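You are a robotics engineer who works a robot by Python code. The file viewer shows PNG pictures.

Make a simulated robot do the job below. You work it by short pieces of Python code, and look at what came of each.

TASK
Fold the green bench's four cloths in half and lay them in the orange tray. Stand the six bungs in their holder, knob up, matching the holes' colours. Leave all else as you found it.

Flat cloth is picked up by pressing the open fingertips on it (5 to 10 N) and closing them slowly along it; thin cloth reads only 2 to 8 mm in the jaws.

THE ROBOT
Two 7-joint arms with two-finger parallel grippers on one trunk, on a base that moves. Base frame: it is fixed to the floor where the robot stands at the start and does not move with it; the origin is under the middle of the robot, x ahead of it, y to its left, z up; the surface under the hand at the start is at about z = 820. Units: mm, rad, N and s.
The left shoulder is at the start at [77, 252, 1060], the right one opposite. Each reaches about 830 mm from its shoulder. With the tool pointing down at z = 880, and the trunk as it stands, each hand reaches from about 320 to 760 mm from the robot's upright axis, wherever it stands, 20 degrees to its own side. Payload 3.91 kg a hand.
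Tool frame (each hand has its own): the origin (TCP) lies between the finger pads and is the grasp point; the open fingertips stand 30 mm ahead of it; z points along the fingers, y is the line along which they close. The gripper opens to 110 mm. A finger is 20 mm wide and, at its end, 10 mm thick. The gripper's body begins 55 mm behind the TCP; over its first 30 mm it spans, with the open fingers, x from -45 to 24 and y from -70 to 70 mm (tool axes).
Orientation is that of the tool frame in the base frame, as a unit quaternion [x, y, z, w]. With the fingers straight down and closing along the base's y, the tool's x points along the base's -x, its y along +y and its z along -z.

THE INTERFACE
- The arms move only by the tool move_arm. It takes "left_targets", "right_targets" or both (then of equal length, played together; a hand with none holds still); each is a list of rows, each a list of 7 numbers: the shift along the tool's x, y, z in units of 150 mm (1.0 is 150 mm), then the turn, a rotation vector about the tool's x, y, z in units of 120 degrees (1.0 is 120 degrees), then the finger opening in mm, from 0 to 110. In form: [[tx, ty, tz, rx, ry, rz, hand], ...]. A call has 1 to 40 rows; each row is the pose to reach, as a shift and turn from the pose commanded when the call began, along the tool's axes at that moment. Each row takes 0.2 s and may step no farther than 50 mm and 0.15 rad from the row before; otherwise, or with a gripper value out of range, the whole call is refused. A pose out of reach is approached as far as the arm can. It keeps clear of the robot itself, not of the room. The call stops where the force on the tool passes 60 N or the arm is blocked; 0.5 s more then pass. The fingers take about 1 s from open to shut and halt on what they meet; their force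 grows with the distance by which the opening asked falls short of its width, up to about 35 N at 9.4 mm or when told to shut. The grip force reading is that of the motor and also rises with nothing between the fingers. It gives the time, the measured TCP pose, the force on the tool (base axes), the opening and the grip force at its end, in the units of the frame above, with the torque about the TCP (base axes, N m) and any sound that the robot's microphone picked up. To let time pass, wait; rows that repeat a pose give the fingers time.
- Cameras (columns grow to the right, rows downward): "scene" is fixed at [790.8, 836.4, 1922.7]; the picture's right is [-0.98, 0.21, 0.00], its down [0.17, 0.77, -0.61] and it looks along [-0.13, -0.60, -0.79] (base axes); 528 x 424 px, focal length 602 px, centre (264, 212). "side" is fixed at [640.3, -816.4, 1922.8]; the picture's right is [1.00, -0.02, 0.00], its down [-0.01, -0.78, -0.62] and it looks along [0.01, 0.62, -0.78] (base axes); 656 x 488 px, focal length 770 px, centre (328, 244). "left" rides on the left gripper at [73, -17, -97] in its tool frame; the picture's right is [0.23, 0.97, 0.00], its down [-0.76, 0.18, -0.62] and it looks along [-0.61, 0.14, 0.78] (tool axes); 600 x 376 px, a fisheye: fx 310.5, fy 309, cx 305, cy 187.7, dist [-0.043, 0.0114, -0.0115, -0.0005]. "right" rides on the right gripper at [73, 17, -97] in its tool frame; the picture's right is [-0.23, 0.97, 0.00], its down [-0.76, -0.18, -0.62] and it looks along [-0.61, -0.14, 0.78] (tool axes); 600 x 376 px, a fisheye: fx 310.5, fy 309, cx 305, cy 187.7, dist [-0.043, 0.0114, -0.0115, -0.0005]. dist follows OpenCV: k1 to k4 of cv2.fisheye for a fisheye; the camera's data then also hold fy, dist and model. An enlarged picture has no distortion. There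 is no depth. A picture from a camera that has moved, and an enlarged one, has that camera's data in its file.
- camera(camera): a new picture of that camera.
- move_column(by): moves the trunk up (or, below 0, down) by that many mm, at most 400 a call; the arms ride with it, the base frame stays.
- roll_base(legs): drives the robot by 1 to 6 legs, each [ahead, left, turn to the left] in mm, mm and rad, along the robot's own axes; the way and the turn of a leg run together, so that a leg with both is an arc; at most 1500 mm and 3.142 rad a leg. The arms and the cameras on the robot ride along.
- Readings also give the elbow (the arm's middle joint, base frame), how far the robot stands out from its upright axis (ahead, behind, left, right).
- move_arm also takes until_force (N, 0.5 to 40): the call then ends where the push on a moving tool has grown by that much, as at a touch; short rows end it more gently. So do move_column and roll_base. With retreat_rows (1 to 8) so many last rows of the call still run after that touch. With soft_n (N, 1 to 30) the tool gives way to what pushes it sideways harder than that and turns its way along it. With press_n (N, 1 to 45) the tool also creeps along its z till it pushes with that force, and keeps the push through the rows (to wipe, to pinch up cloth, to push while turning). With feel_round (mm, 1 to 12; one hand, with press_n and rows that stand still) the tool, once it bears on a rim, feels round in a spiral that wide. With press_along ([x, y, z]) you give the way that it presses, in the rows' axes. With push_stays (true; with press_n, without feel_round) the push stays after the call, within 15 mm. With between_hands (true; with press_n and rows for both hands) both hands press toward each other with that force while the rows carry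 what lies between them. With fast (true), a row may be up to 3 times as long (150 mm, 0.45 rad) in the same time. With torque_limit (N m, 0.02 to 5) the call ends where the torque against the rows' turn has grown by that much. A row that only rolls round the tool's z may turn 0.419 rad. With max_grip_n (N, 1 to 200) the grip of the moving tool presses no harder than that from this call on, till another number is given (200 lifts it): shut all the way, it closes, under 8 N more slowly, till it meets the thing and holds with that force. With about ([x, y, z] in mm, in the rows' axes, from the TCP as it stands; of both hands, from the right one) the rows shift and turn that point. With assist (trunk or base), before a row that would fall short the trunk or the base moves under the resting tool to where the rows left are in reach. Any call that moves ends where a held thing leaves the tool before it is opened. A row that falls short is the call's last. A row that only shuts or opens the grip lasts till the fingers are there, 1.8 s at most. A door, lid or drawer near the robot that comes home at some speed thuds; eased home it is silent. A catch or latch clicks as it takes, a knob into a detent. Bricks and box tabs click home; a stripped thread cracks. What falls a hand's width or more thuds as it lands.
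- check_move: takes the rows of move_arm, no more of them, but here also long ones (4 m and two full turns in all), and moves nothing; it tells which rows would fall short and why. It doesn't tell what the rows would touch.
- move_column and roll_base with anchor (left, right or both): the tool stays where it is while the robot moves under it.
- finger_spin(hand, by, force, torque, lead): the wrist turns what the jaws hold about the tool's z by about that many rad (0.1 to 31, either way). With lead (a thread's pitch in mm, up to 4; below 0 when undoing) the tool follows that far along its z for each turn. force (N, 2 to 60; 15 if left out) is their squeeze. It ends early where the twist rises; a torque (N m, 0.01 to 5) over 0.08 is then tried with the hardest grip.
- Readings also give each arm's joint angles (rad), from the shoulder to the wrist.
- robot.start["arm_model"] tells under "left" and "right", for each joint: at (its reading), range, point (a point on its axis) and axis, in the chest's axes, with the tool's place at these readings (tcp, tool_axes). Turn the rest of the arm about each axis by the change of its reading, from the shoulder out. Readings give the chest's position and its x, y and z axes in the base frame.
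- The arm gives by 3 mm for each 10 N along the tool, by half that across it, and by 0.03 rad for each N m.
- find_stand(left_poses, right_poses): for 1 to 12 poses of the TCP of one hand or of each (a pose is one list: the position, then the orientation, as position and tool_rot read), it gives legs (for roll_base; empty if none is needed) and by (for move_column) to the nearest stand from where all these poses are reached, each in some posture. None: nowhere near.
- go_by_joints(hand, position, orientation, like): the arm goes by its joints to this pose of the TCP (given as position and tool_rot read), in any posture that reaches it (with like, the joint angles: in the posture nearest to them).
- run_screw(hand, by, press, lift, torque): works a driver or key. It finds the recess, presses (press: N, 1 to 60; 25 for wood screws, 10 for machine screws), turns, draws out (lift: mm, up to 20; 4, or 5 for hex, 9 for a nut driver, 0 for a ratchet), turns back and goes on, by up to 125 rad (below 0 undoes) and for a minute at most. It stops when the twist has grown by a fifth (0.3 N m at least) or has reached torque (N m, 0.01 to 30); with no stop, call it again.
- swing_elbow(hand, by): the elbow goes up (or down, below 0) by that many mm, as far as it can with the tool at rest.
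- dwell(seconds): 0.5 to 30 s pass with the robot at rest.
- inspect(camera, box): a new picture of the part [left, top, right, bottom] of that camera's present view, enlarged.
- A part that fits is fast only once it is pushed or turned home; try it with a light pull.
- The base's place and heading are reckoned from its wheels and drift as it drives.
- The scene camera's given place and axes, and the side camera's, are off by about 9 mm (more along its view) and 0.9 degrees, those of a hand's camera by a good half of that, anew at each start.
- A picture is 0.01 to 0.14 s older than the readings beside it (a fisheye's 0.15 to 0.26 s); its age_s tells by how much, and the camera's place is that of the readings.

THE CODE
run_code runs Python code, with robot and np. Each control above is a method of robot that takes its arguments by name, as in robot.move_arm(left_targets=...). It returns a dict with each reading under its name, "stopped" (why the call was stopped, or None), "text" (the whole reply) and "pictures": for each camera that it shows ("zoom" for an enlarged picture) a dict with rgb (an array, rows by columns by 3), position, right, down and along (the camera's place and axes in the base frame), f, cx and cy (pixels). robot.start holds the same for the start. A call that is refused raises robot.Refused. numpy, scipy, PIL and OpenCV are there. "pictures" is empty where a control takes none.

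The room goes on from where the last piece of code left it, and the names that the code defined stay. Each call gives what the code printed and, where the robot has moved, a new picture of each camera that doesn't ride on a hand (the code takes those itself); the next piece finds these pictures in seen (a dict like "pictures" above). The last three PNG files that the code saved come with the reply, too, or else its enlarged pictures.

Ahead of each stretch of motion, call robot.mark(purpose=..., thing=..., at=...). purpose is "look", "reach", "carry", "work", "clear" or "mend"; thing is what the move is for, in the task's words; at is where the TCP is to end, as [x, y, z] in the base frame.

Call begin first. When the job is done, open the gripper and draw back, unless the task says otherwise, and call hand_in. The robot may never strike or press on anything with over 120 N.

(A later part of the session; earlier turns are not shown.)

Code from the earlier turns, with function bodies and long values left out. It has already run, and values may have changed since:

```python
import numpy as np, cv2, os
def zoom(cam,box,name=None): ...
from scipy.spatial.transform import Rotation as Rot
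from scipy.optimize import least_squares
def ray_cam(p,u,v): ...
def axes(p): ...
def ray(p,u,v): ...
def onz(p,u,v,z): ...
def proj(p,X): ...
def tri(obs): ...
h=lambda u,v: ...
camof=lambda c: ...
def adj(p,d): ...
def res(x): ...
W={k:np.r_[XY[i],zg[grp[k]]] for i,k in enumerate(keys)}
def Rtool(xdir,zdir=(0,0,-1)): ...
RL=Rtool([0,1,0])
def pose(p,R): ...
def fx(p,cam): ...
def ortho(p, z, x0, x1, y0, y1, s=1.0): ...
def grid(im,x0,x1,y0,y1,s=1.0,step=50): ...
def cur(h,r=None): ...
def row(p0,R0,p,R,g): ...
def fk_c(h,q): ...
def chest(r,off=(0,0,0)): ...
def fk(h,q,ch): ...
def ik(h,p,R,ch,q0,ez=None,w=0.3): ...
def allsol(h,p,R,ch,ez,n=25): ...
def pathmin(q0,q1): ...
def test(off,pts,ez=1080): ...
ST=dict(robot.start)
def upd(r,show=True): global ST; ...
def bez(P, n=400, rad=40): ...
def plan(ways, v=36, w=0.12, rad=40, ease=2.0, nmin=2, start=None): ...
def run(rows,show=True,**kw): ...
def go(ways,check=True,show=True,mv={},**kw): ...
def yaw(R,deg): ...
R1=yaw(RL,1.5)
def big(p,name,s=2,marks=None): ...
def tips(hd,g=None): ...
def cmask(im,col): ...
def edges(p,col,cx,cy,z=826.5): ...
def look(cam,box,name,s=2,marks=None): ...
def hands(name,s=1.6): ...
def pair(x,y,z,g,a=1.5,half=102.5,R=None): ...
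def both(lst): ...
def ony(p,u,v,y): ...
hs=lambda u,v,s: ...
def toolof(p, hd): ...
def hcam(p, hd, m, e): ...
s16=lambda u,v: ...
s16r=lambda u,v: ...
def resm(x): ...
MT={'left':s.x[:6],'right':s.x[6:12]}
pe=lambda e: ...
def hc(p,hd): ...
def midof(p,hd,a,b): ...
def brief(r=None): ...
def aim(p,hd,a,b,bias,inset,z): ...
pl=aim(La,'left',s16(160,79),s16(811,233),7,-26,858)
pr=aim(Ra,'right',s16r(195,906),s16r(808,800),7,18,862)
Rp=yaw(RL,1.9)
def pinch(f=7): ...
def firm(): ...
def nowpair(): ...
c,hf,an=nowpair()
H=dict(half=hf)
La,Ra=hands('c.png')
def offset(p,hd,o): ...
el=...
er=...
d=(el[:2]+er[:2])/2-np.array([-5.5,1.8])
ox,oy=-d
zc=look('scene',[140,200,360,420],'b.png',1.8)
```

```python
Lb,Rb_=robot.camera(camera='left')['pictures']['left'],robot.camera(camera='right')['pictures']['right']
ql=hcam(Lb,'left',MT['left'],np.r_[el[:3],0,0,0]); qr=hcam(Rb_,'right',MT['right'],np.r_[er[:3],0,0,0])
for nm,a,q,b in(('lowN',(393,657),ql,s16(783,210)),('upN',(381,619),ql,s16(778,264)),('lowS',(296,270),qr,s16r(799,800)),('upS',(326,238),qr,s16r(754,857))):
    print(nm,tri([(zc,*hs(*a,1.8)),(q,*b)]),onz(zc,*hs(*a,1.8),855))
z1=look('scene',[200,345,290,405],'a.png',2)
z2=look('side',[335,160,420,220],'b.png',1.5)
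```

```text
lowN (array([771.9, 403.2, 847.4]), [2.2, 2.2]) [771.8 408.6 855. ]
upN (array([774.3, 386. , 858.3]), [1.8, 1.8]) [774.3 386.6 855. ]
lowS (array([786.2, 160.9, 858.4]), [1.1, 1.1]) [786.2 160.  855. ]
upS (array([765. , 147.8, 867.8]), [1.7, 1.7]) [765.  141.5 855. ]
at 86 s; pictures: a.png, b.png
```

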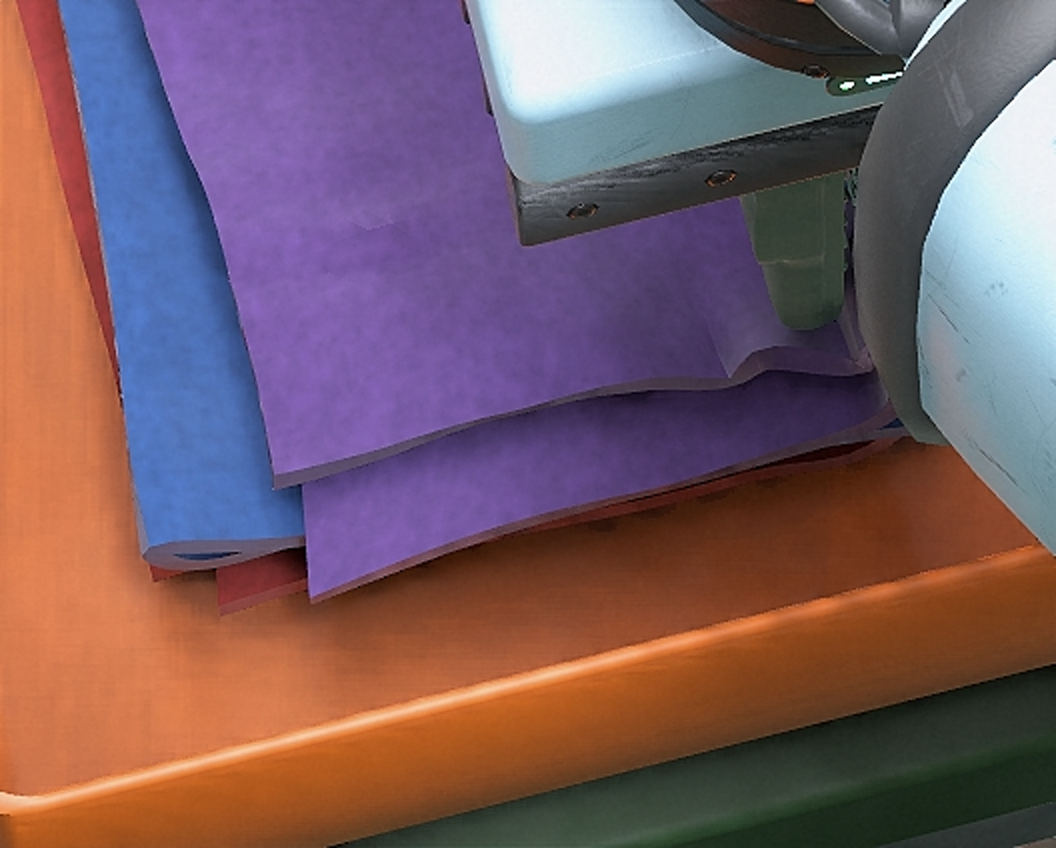

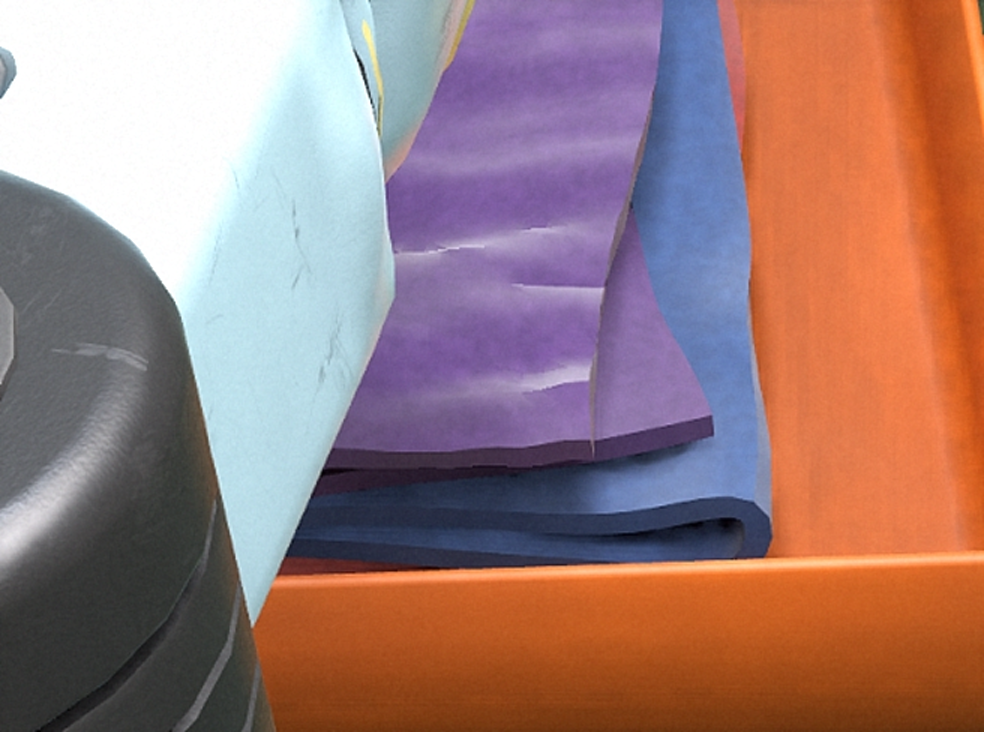

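```python
pl,Rl=cur('left');pr,Rr=cur('right')
robot.mark(purpose='clear',thing='purple cloth',at=[680,240,960])
go({'left':[(pl+[-8,0,2],R1,20),(pl+[-15,0,7],R1,30),(pl+[-17,0,25],R1,30)],'right':[(pr+[-4,0,1],R1,20),(pr+[-9,0,6],R1,30),(pr+[-12,0,25],R1,30)]},v=7,rad=6,ease=1,show=False); brief()
go(both([(672,268,955,34),(668,225,965,40)]),v=26,rad=25,ease=1.5,show=False); brief()
zc=look('scene',[170,245,310,405],'a.png',2)
zs=look('side',[300,95,430,225],'b.png',1.5)
Lb,Rb_=hands('c.png')
```

```text
t 87.4 stopped None []
  left [669.1, 372.5, 916.0] [0.697, 0.717, 0.002, -0.002] F [-0.4, -0.1, 0.3] w 30.5 g 0.1
  right [679.5, 169.0, 920.3] [0.7, 0.714, -0.002, -0.001] F [0.5, -0.3, 0.4] w 30.2 g 0.0
t 88.9 stopped None []
  left [664.7, 327.4, 963.3] [0.698, 0.716, 0.003, -0.001] F [-0.3, -0.1, 0.5] w 39.5 g 0.1
  right [670.7, 122.9, 967.2] [0.697, 0.717, 0.0, 0.001] F [0.4, -0.4, -0.3] w 39.5 g 0.0
at 89 s; pictures: scene, side, a.png, b.png, c.png
```

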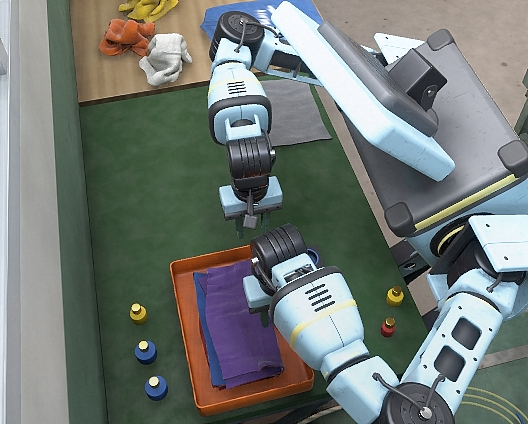

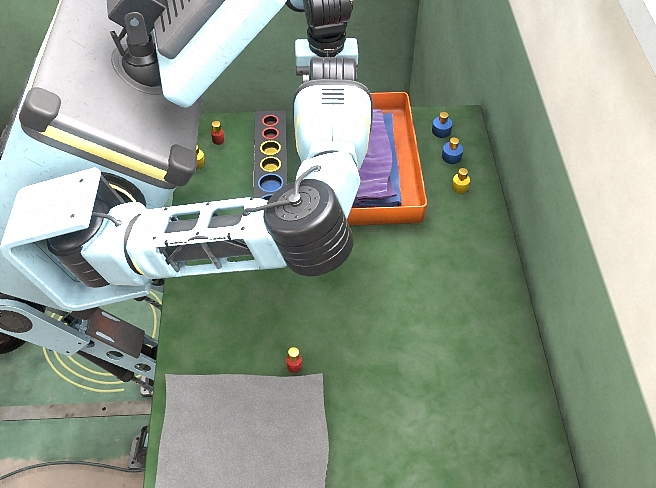

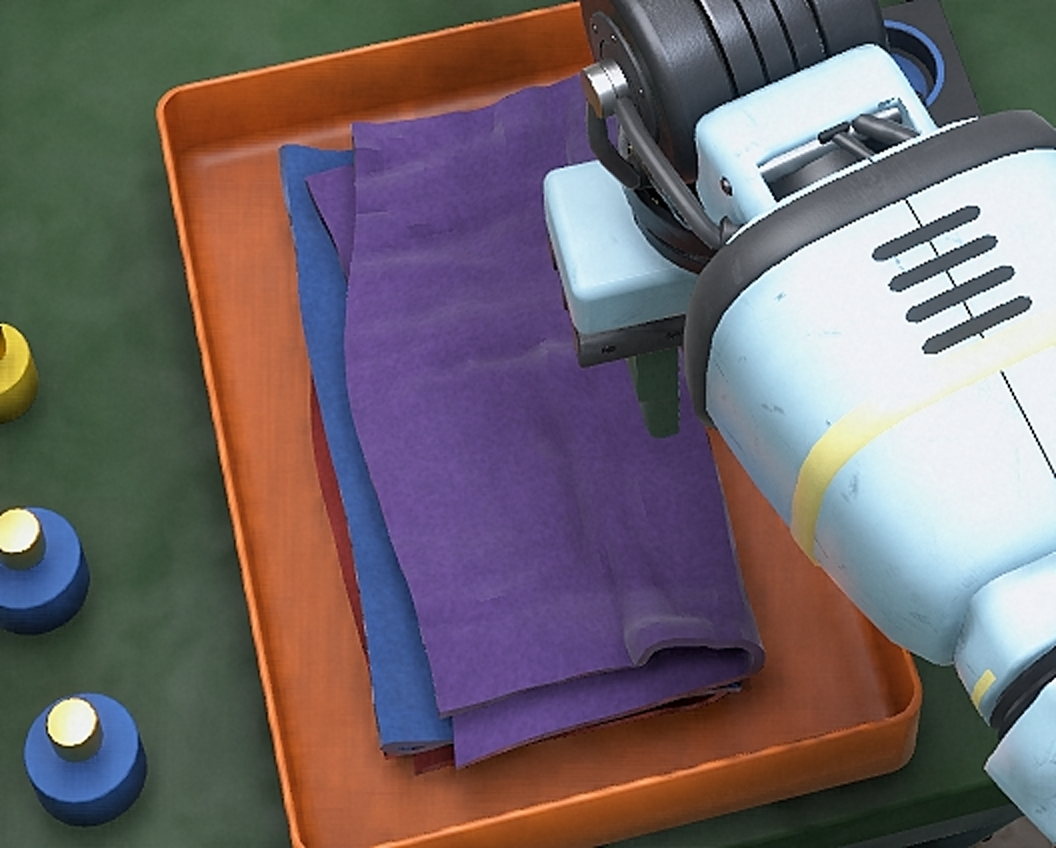

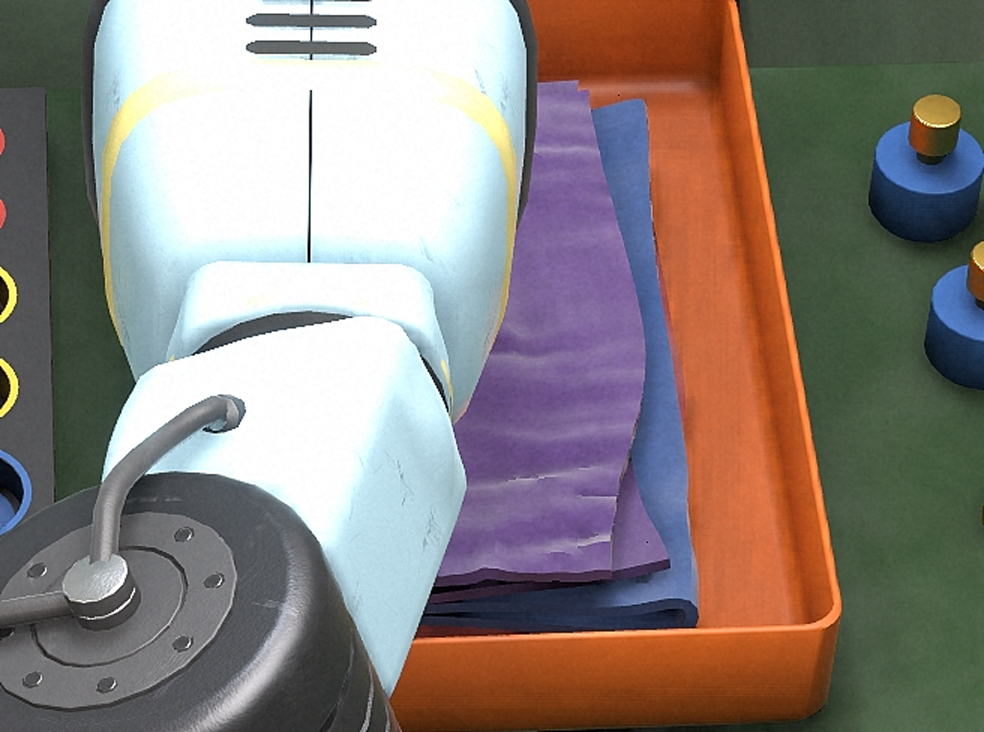

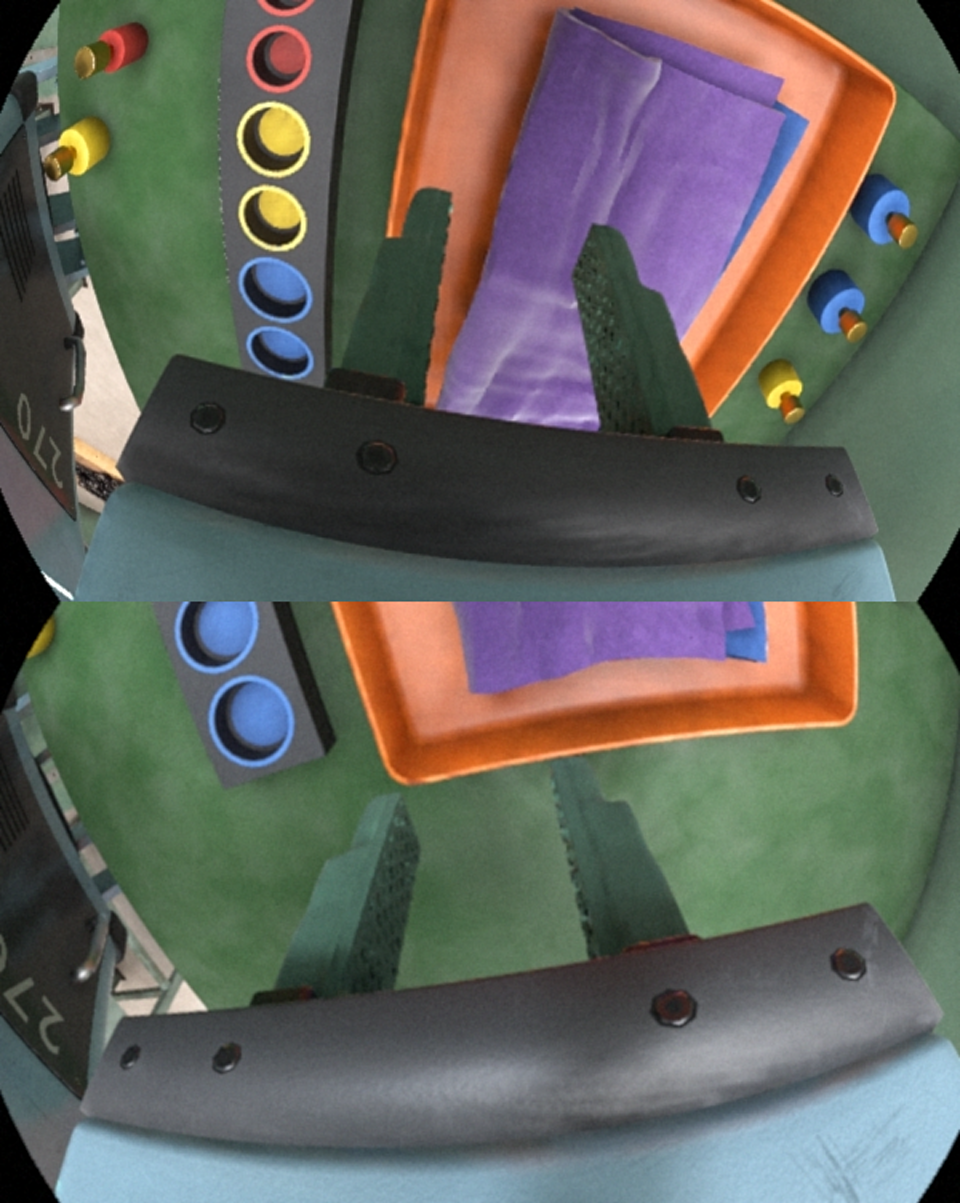

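```python
C={}
for nm,a,b in(('lowN',(456,763),(577,80)),('upN',(439,712),(589,90)),('lowS',(306,177),(668,561)),('upS',(353,123),(611,570))):
    C[nm],e=tri([(zc,*hs(*a,2)),(zs,*hs(*b,1.5))]); print(nm,C[nm],e)
print(C['upN']-C['lowN'],C['upS']-C['lowS'])
print('foldN',onz(zc,*hs(764,655,2),858))
```

```text
lowN [771.2 406.  850.5] [0.2, 0.2]
upN [774.  390.3 859.4] [0.0, 0.0]
lowS [786.5 160.8 854.4] [0.3, 0.3]
upS [765.3 147.2 865.3] [0.3, 0.3]
[  2.8 -15.7   9. ] [-21.2 -13.7  10.9]
foldN [658.4 394.  858. ]
at 89 s; pictures: none, as the robot has not moved
```

```python
robot.mark(purpose='mend',thing='purple cloth',at=[764,374,885])
go({'left':[([760,372,935],R1,0),([764.5,374,897],R1,0)],'right':[([752,160,939],R1,0),([756,161,901],R1,0)]},v=26,rad=25,ease=2,show=False); brief()
rows=[[0,0,0,0,0,0,0]]*7
r=run({'left_targets':rows,'right_targets':rows},show=False,press_n=1.5); brief(); print(r.get('left_mean force'),r.get('right_mean force'))
zc=look('scene',[170,245,310,405],'a.png',2)
zs=look('side',[300,95,430,225],'b.png',1.5)
Lb,Rb_=hands('c.png')
```

```text
t 90.8 stopped None []
  left [764.5, 373.1, 896.3] [0.699, 0.715, -0.002, 0.001] F [-0.4, -0.5, 0.2] w 0.0 g 15.7
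  right [755.7, 160.2, 901.0] [0.697, 0.717, -0.002, 0.001] F [0.7, -0.4, 0.4] w 0.0 g 0.0
t 92.4 stopped None []
  left [764.7, 373.2, 893.0] [0.699, 0.715, -0.002, 0.001] F [-0.4, -0.5, 0.3] w 0.0 g 15.3
  right [756.1, 160.5, 897.4] [0.697, 0.717, -0.002, 0.001] F [0.2, -0.5, -0.2] w 0.0 g 0.0
[-0.37, -0.45, 0.34] [0.36, -0.47, 0.01]
at 92 s; pictures: scene, side, a.png, b.png, c.png
```

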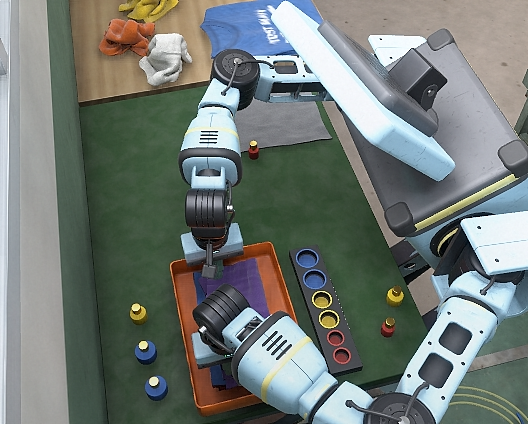

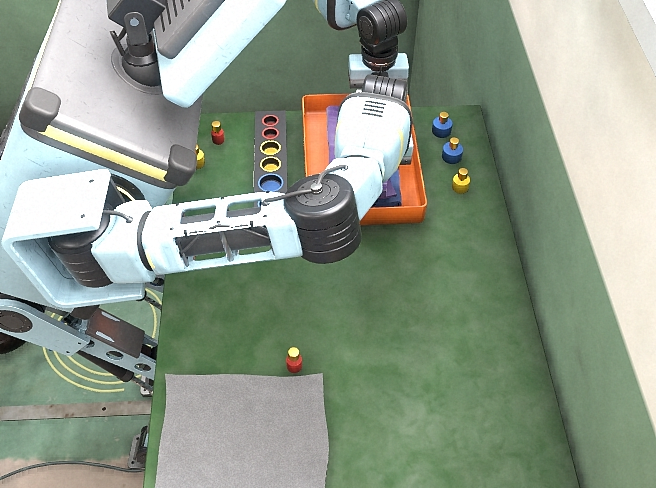

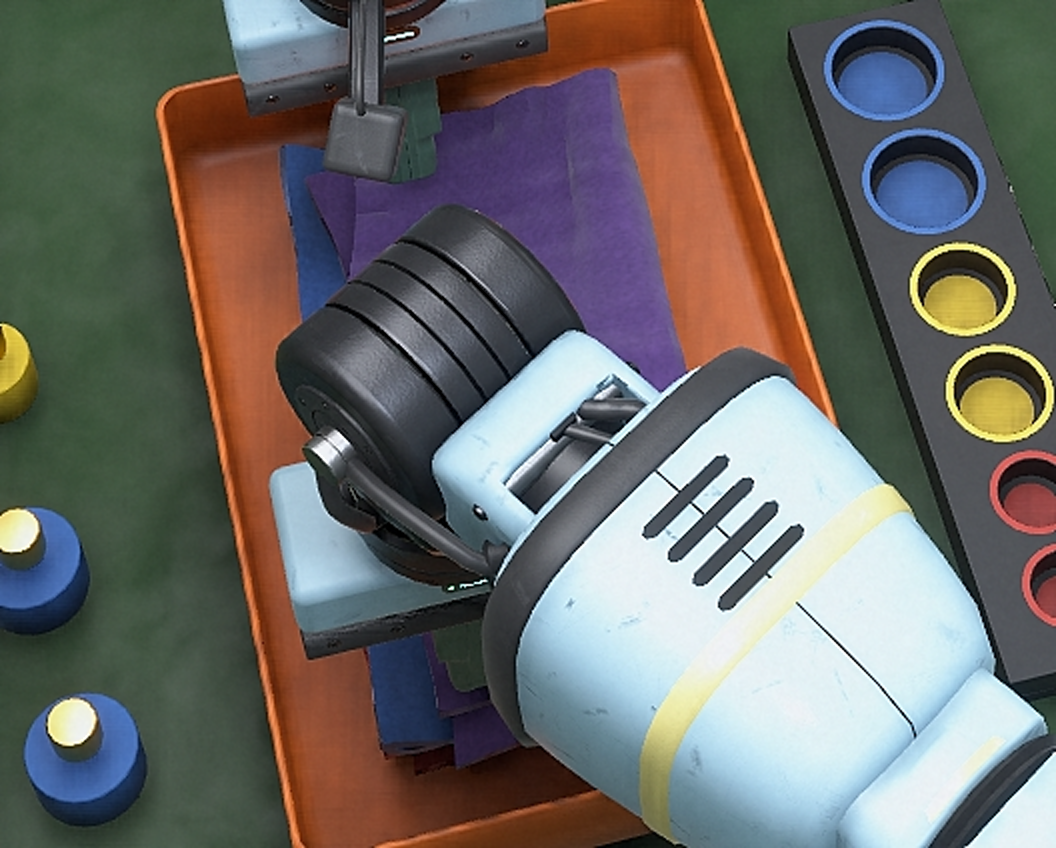

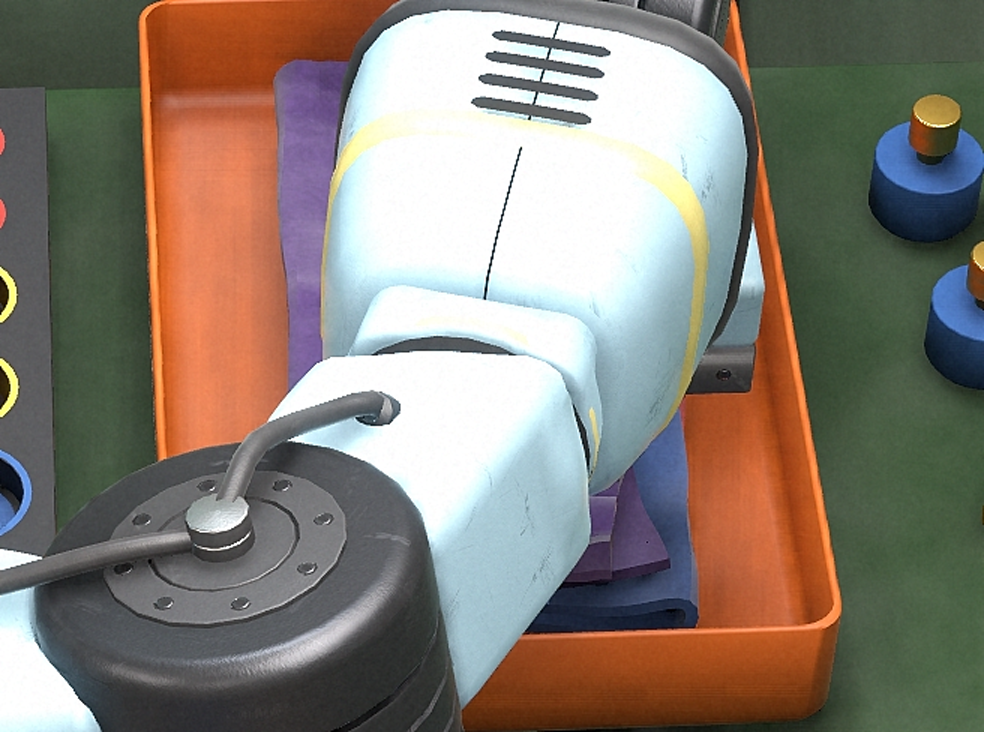

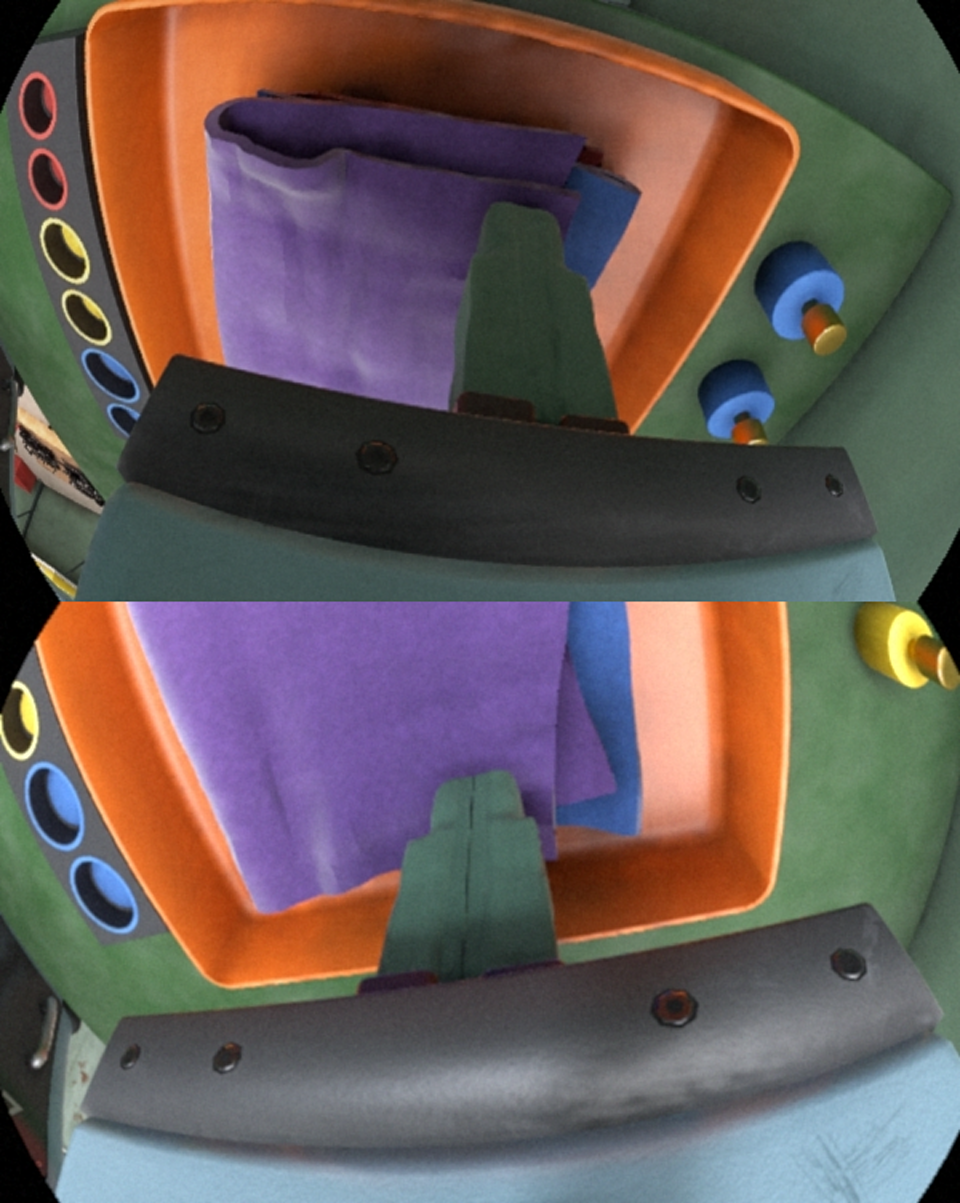

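```python
pl,Rl=cur('left');pr,Rr=cur('right')
go({'left':[(pl+[-1,-1,-13],Rl,0)],'right':[(pr+[0,0,-11],Rr,0)]},v=3,ease=1,show=False,mv=dict(until_force=1.5)); brief()
Lb,Rb_=hands('c.png')
zs=look('side',[340,160,420,220],'b.png',1.3)
```

```text
t 94.1 stopped None []
  left [763.8, 372.7, 880.0] [0.699, 0.715, -0.002, 0.001] F [0.1, 0.0, 1.1] w 0.0 g 15.7
  right [755.8, 160.6, 886.5] [0.697, 0.717, -0.002, 0.001] F [0.2, -0.8, 0.9] w 0.0 g 0.1
at 94 s; pictures: scene, side, c.png, b.png
```

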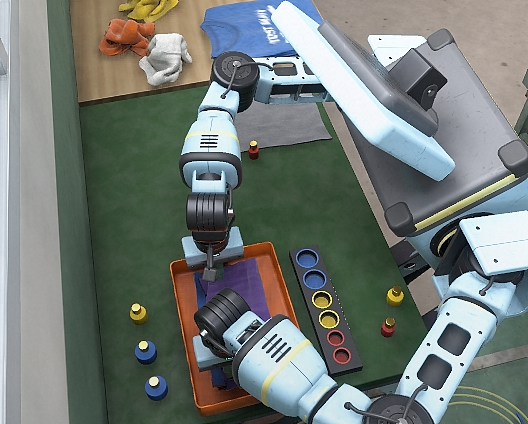

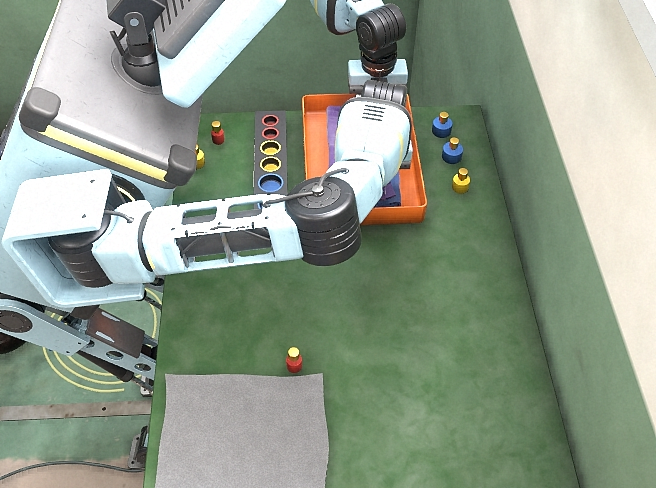

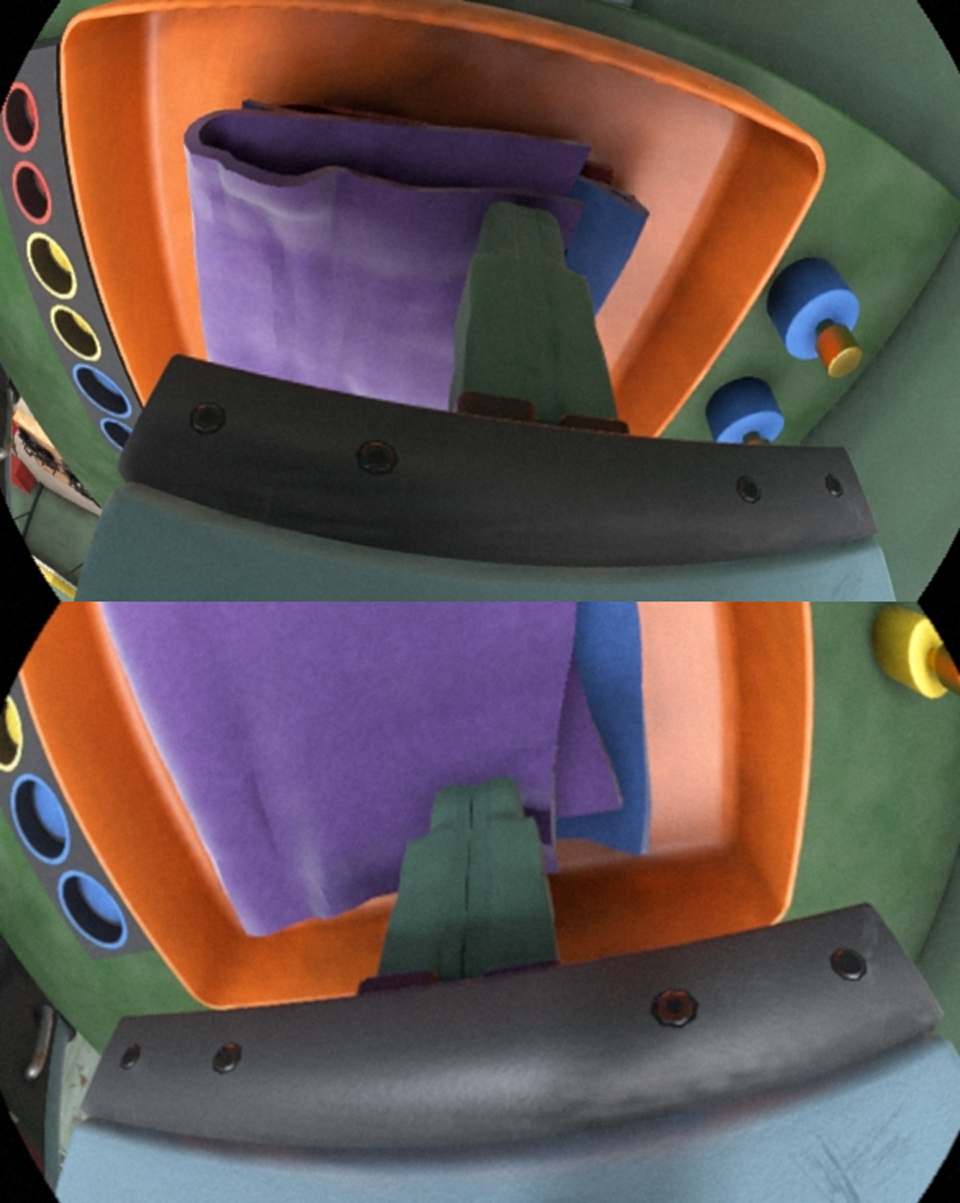

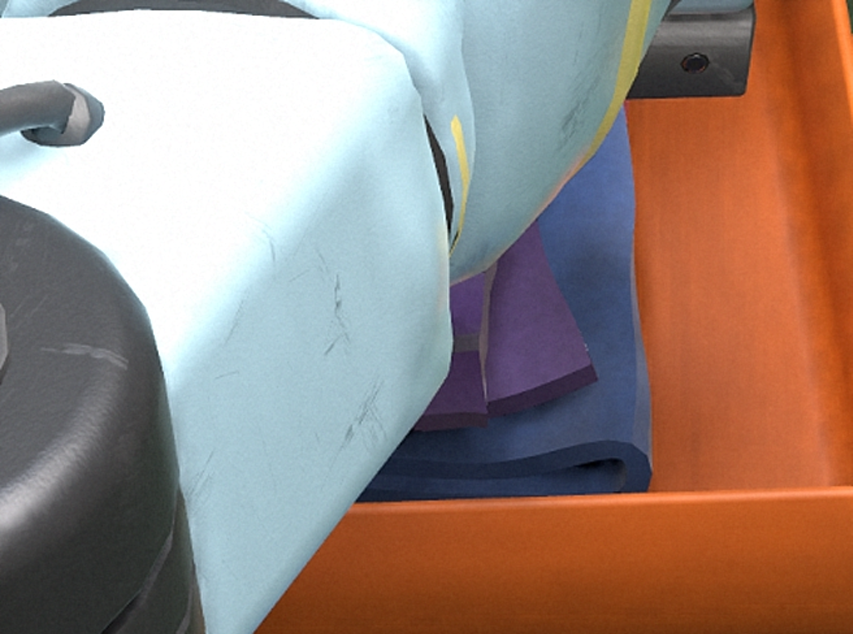

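```python
pl,Rl=cur('left');pr,Rr=cur('right')
go({'left':[(pl+[-0.5,7,0],Rl,0)],'right':[(pr+[10,6.5,0],Rr,0)]},v=3,ease=1,show=False); brief()
Lb,Rb_=hands('c.png')
zs=look('side',[340,160,420,220],'b.png',1.3)
zc=look('scene',[170,245,310,405],'a.png',2)
```

```text
t 95.5 stopped None []
  left [762.8, 379.6, 880.5] [0.699, 0.715, -0.002, 0.001] F [-0.5, -0.8, 1.1] w 0.0 g 15.3
  right [765.9, 167.2, 886.3] [0.697, 0.717, -0.002, 0.001] F [-0.1, -0.8, 0.7] w 0.0 g 0.1
at 96 s; pictures: scene, side, c.png, b.png, a.png
```

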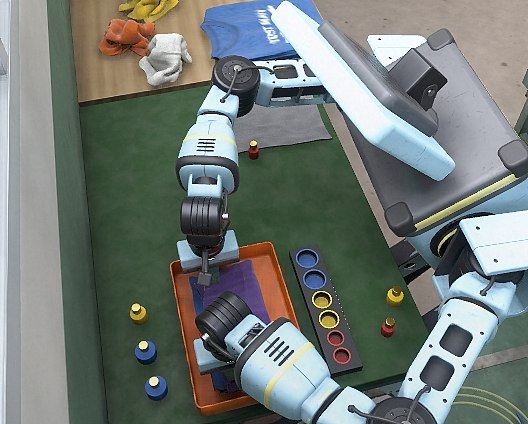

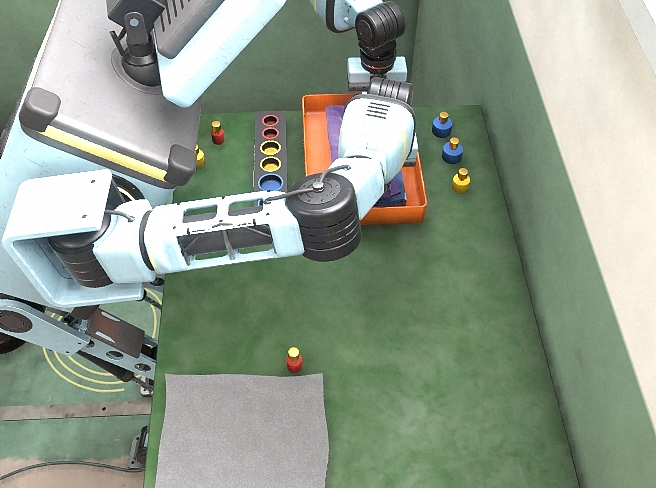

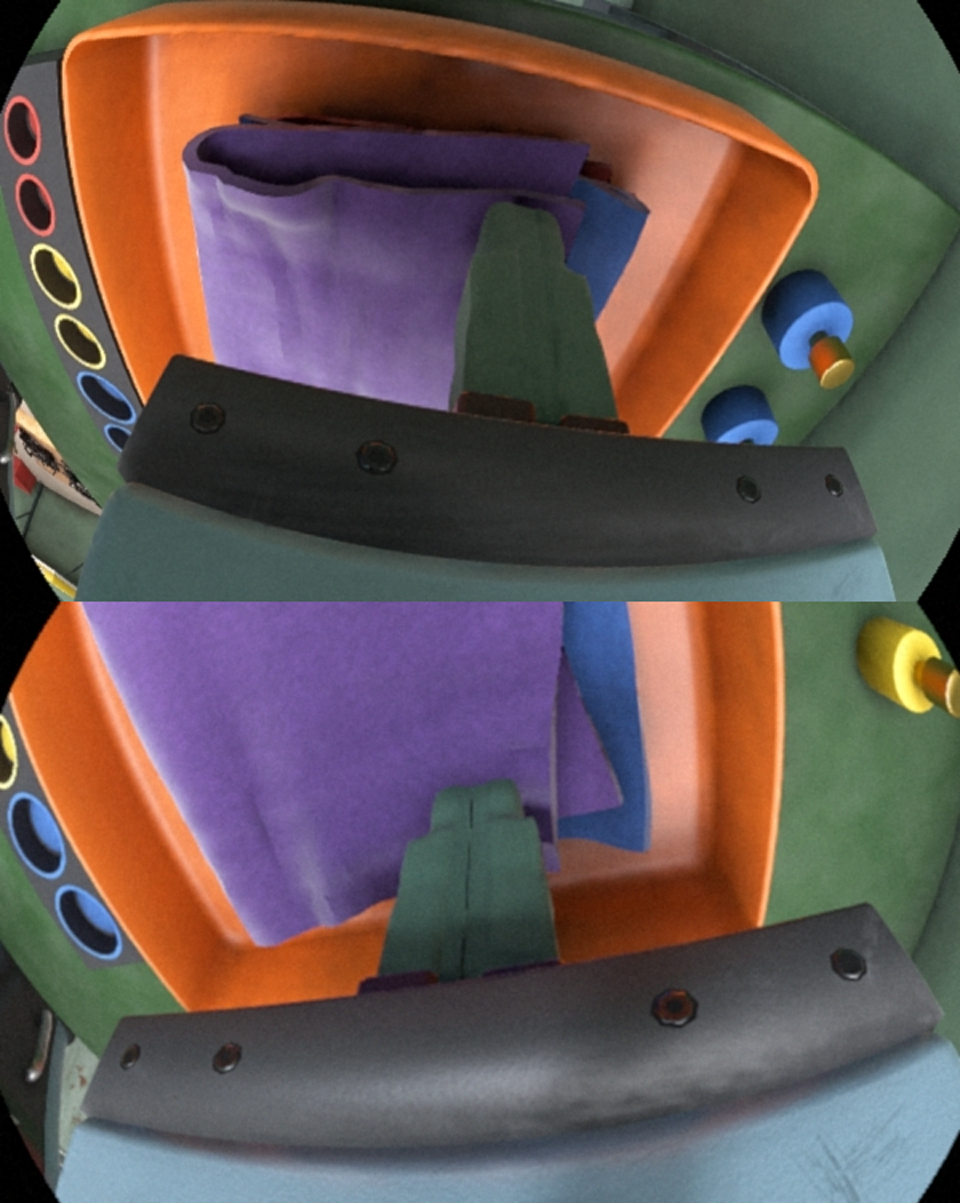

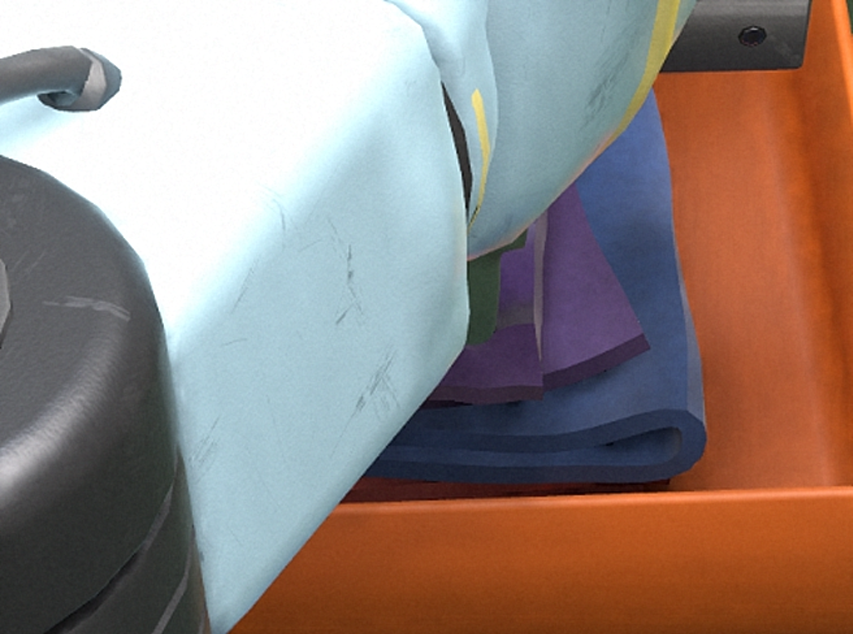

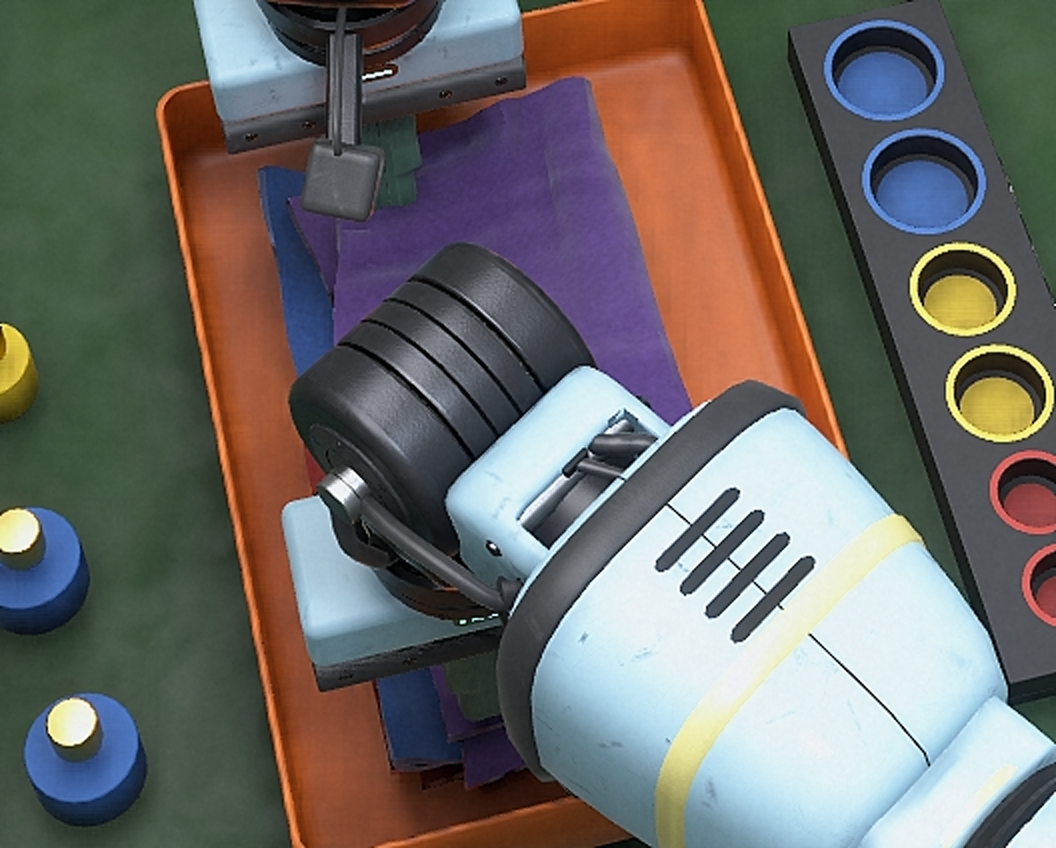

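```python
MT['right']=MT['right']+np.r_[-5.4,-1.2,-4.3,0,0,0]; MT['left']=MT['left']+np.r_[-0.9,-0.7,-0.56,0,0,0]
q=hc(Rb_,'right'); tp,_=toolof(Rb_,'right'); print(tp,cur('right')[0])
for nm,uv,z in(('upS',(558,872),861),('up edge',(553,780),861),('up edge2',(562,650),863),('lowS',(622,803),858),('low S edge',(560,817),856),('low E edge',(600,750),857),('blue fold',(645,852),846),('blue fold2',(646,780),846)):
    print(nm,onz(q,*s16r(*uv),z)-tp)
print('side: upS',onz(zs,*hs(542,387,1.3),861),'lowS',onz(zs,*hs(648,335,1.3),858),'blue fold',onz(zs,*hs(705,430,1.3),842))
```

```text
[765.1 165.8 885.9] [765.9 167.2 886.3]
upS [ 18.9 -23.1 -24.9]
up edge [ 21.3   7.7 -24.9]
up edge2 [ 28.5  43.6 -22.9]
lowS [ 40.5  -4.2 -27.9]
low S edge [ 22.   -7.  -29.9]
low E edge [ 35.6  12.9 -28.9]
blue fold [ 50.1 -31.2 -39.9]
blue fold2 [ 51.2  -3.9 -39.9]
side: upS [775.  149.9 861. ] lowS [795.2 164.9 858. ] blue fold [806.  156.3 842. ]
at 96 s; pictures: none, as the robot has not moved
```

```python
pr,Rr=cur('right'); base_tip=pr+Rr.apply([0,0,30])
Rm=Rot.from_euler('z',10,degrees=True)*Rot.from_euler('y',7,degrees=True)*RL
tipc=base_tip+[16.5,2,0]
T=lambda tip:np.array(tip)-Rm.apply([0,0,30])
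robot.mark(purpose='mend',thing='purple cloth',at=[float(a) for a in T(tipc)])
go({'right':[(pr+[0,0,14],Rr,0),(T(tipc+[0,0,17]),Rm,28),(T(tipc+[0,0,11]),Rm,28)]},v=8,w=0.06,rad=6,ease=1,show=False); brief()
go({'right':[(T(tipc+[0,0,-6]),Rm,28)]},v=4,ease=1,show=False,mv=dict(until_force=2.5)); brief()
def hand(hd,name,box=None,s=2):
    p=robot.camera(camera=hd)['pictures'][hd] if box is None else zoom(hd,box)
    big(p,name,s); return p
Rc=hand('right','c.png')
zs=look('side',[340,160,420,220],'b.png',1.3)
```

```text
t 97.3 stopped None []
  left [762.8, 379.7, 880.4] [0.699, 0.715, -0.002, 0.001] F [-0.3, -0.8, 1.2] w 0.0 g 15.1
  right [785.9, 169.9, 896.8] [0.641, 0.765, -0.043, -0.04] F [0.3, -0.4, 0.3] w 28.0 g 0.0
t 98.8 stopped None []
  left [762.7, 379.6, 880.4] [0.699, 0.715, -0.002, 0.001] F [-0.1, -0.5, 1.0] w 0.0 g 15.7
  right [786.1, 169.3, 880.9] [0.642, 0.765, -0.046, -0.037] F [0.6, -0.9, 2.5] w 28.0 g 0.0
at 99 s; pictures: scene, side, c.png, b.png
```

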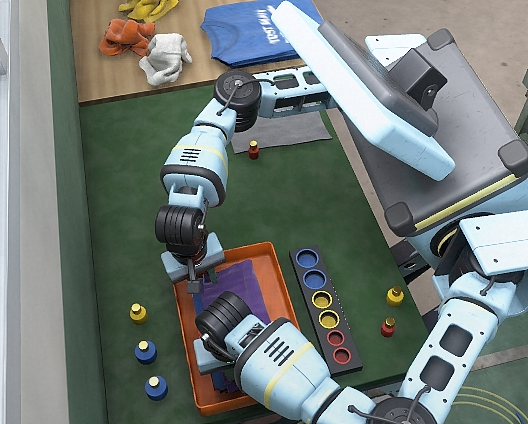

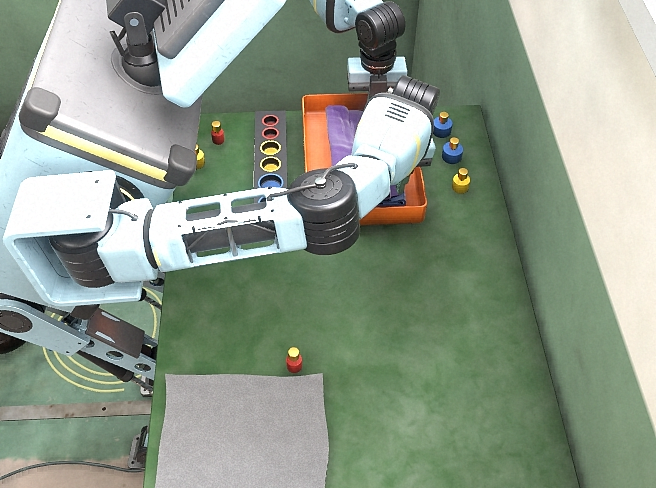

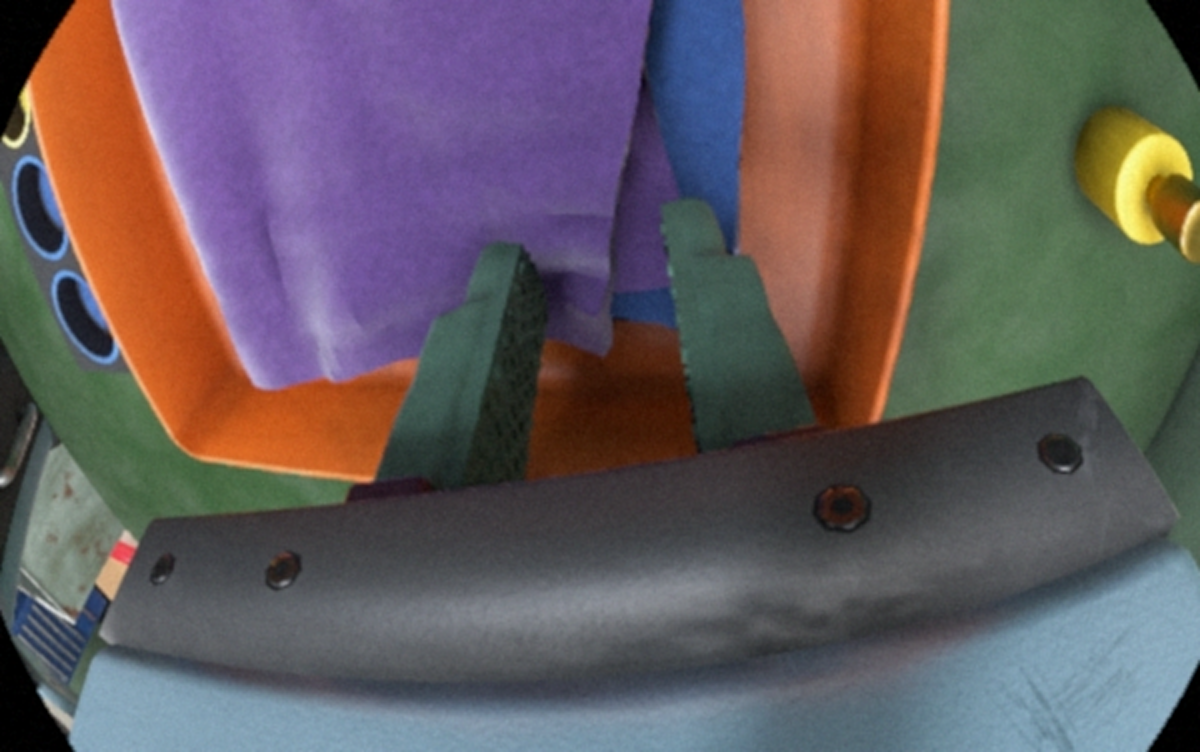

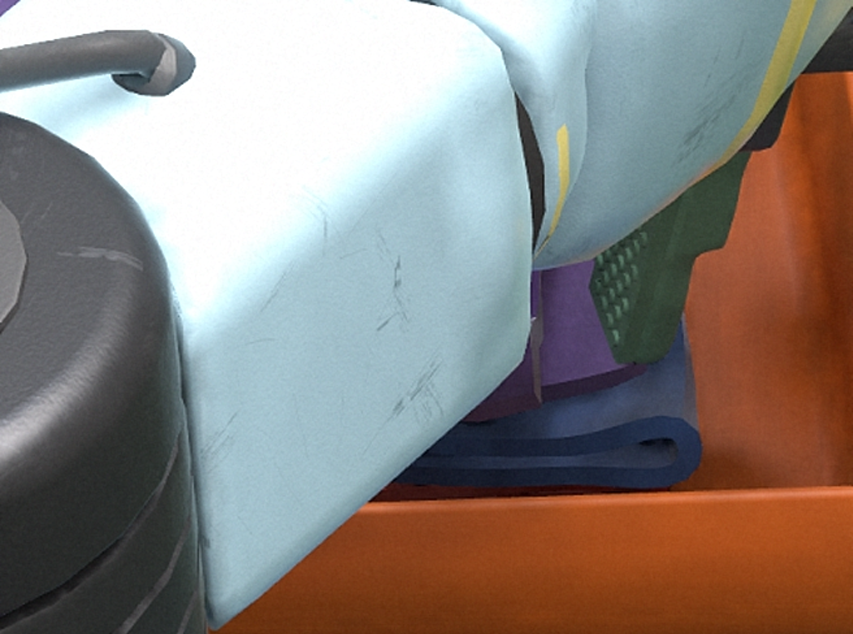

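```python
rows=[[0,(28-g)/2/150,0,0,0,0,g] for g in(24.5,21,17.5,14)]
run({'right_targets':rows},show=False); brief()
Rc=hand('right','c.png')
zs=look('side',[340,160,420,220],'b.png',1.3)
```

```text
t 100.0 stopped None []
  left [762.6, 379.7, 880.5] [0.699, 0.715, -0.002, 0.001] F [-0.3, -0.5, 1.2] w 0.0 g 15.6
  right [792.7, 170.3, 880.6] [0.641, 0.765, -0.047, -0.038] F [-1.0, -0.3, 2.4] w 14.0 g 1.1
at 100 s; pictures: scene, side, c.png, b.png
```

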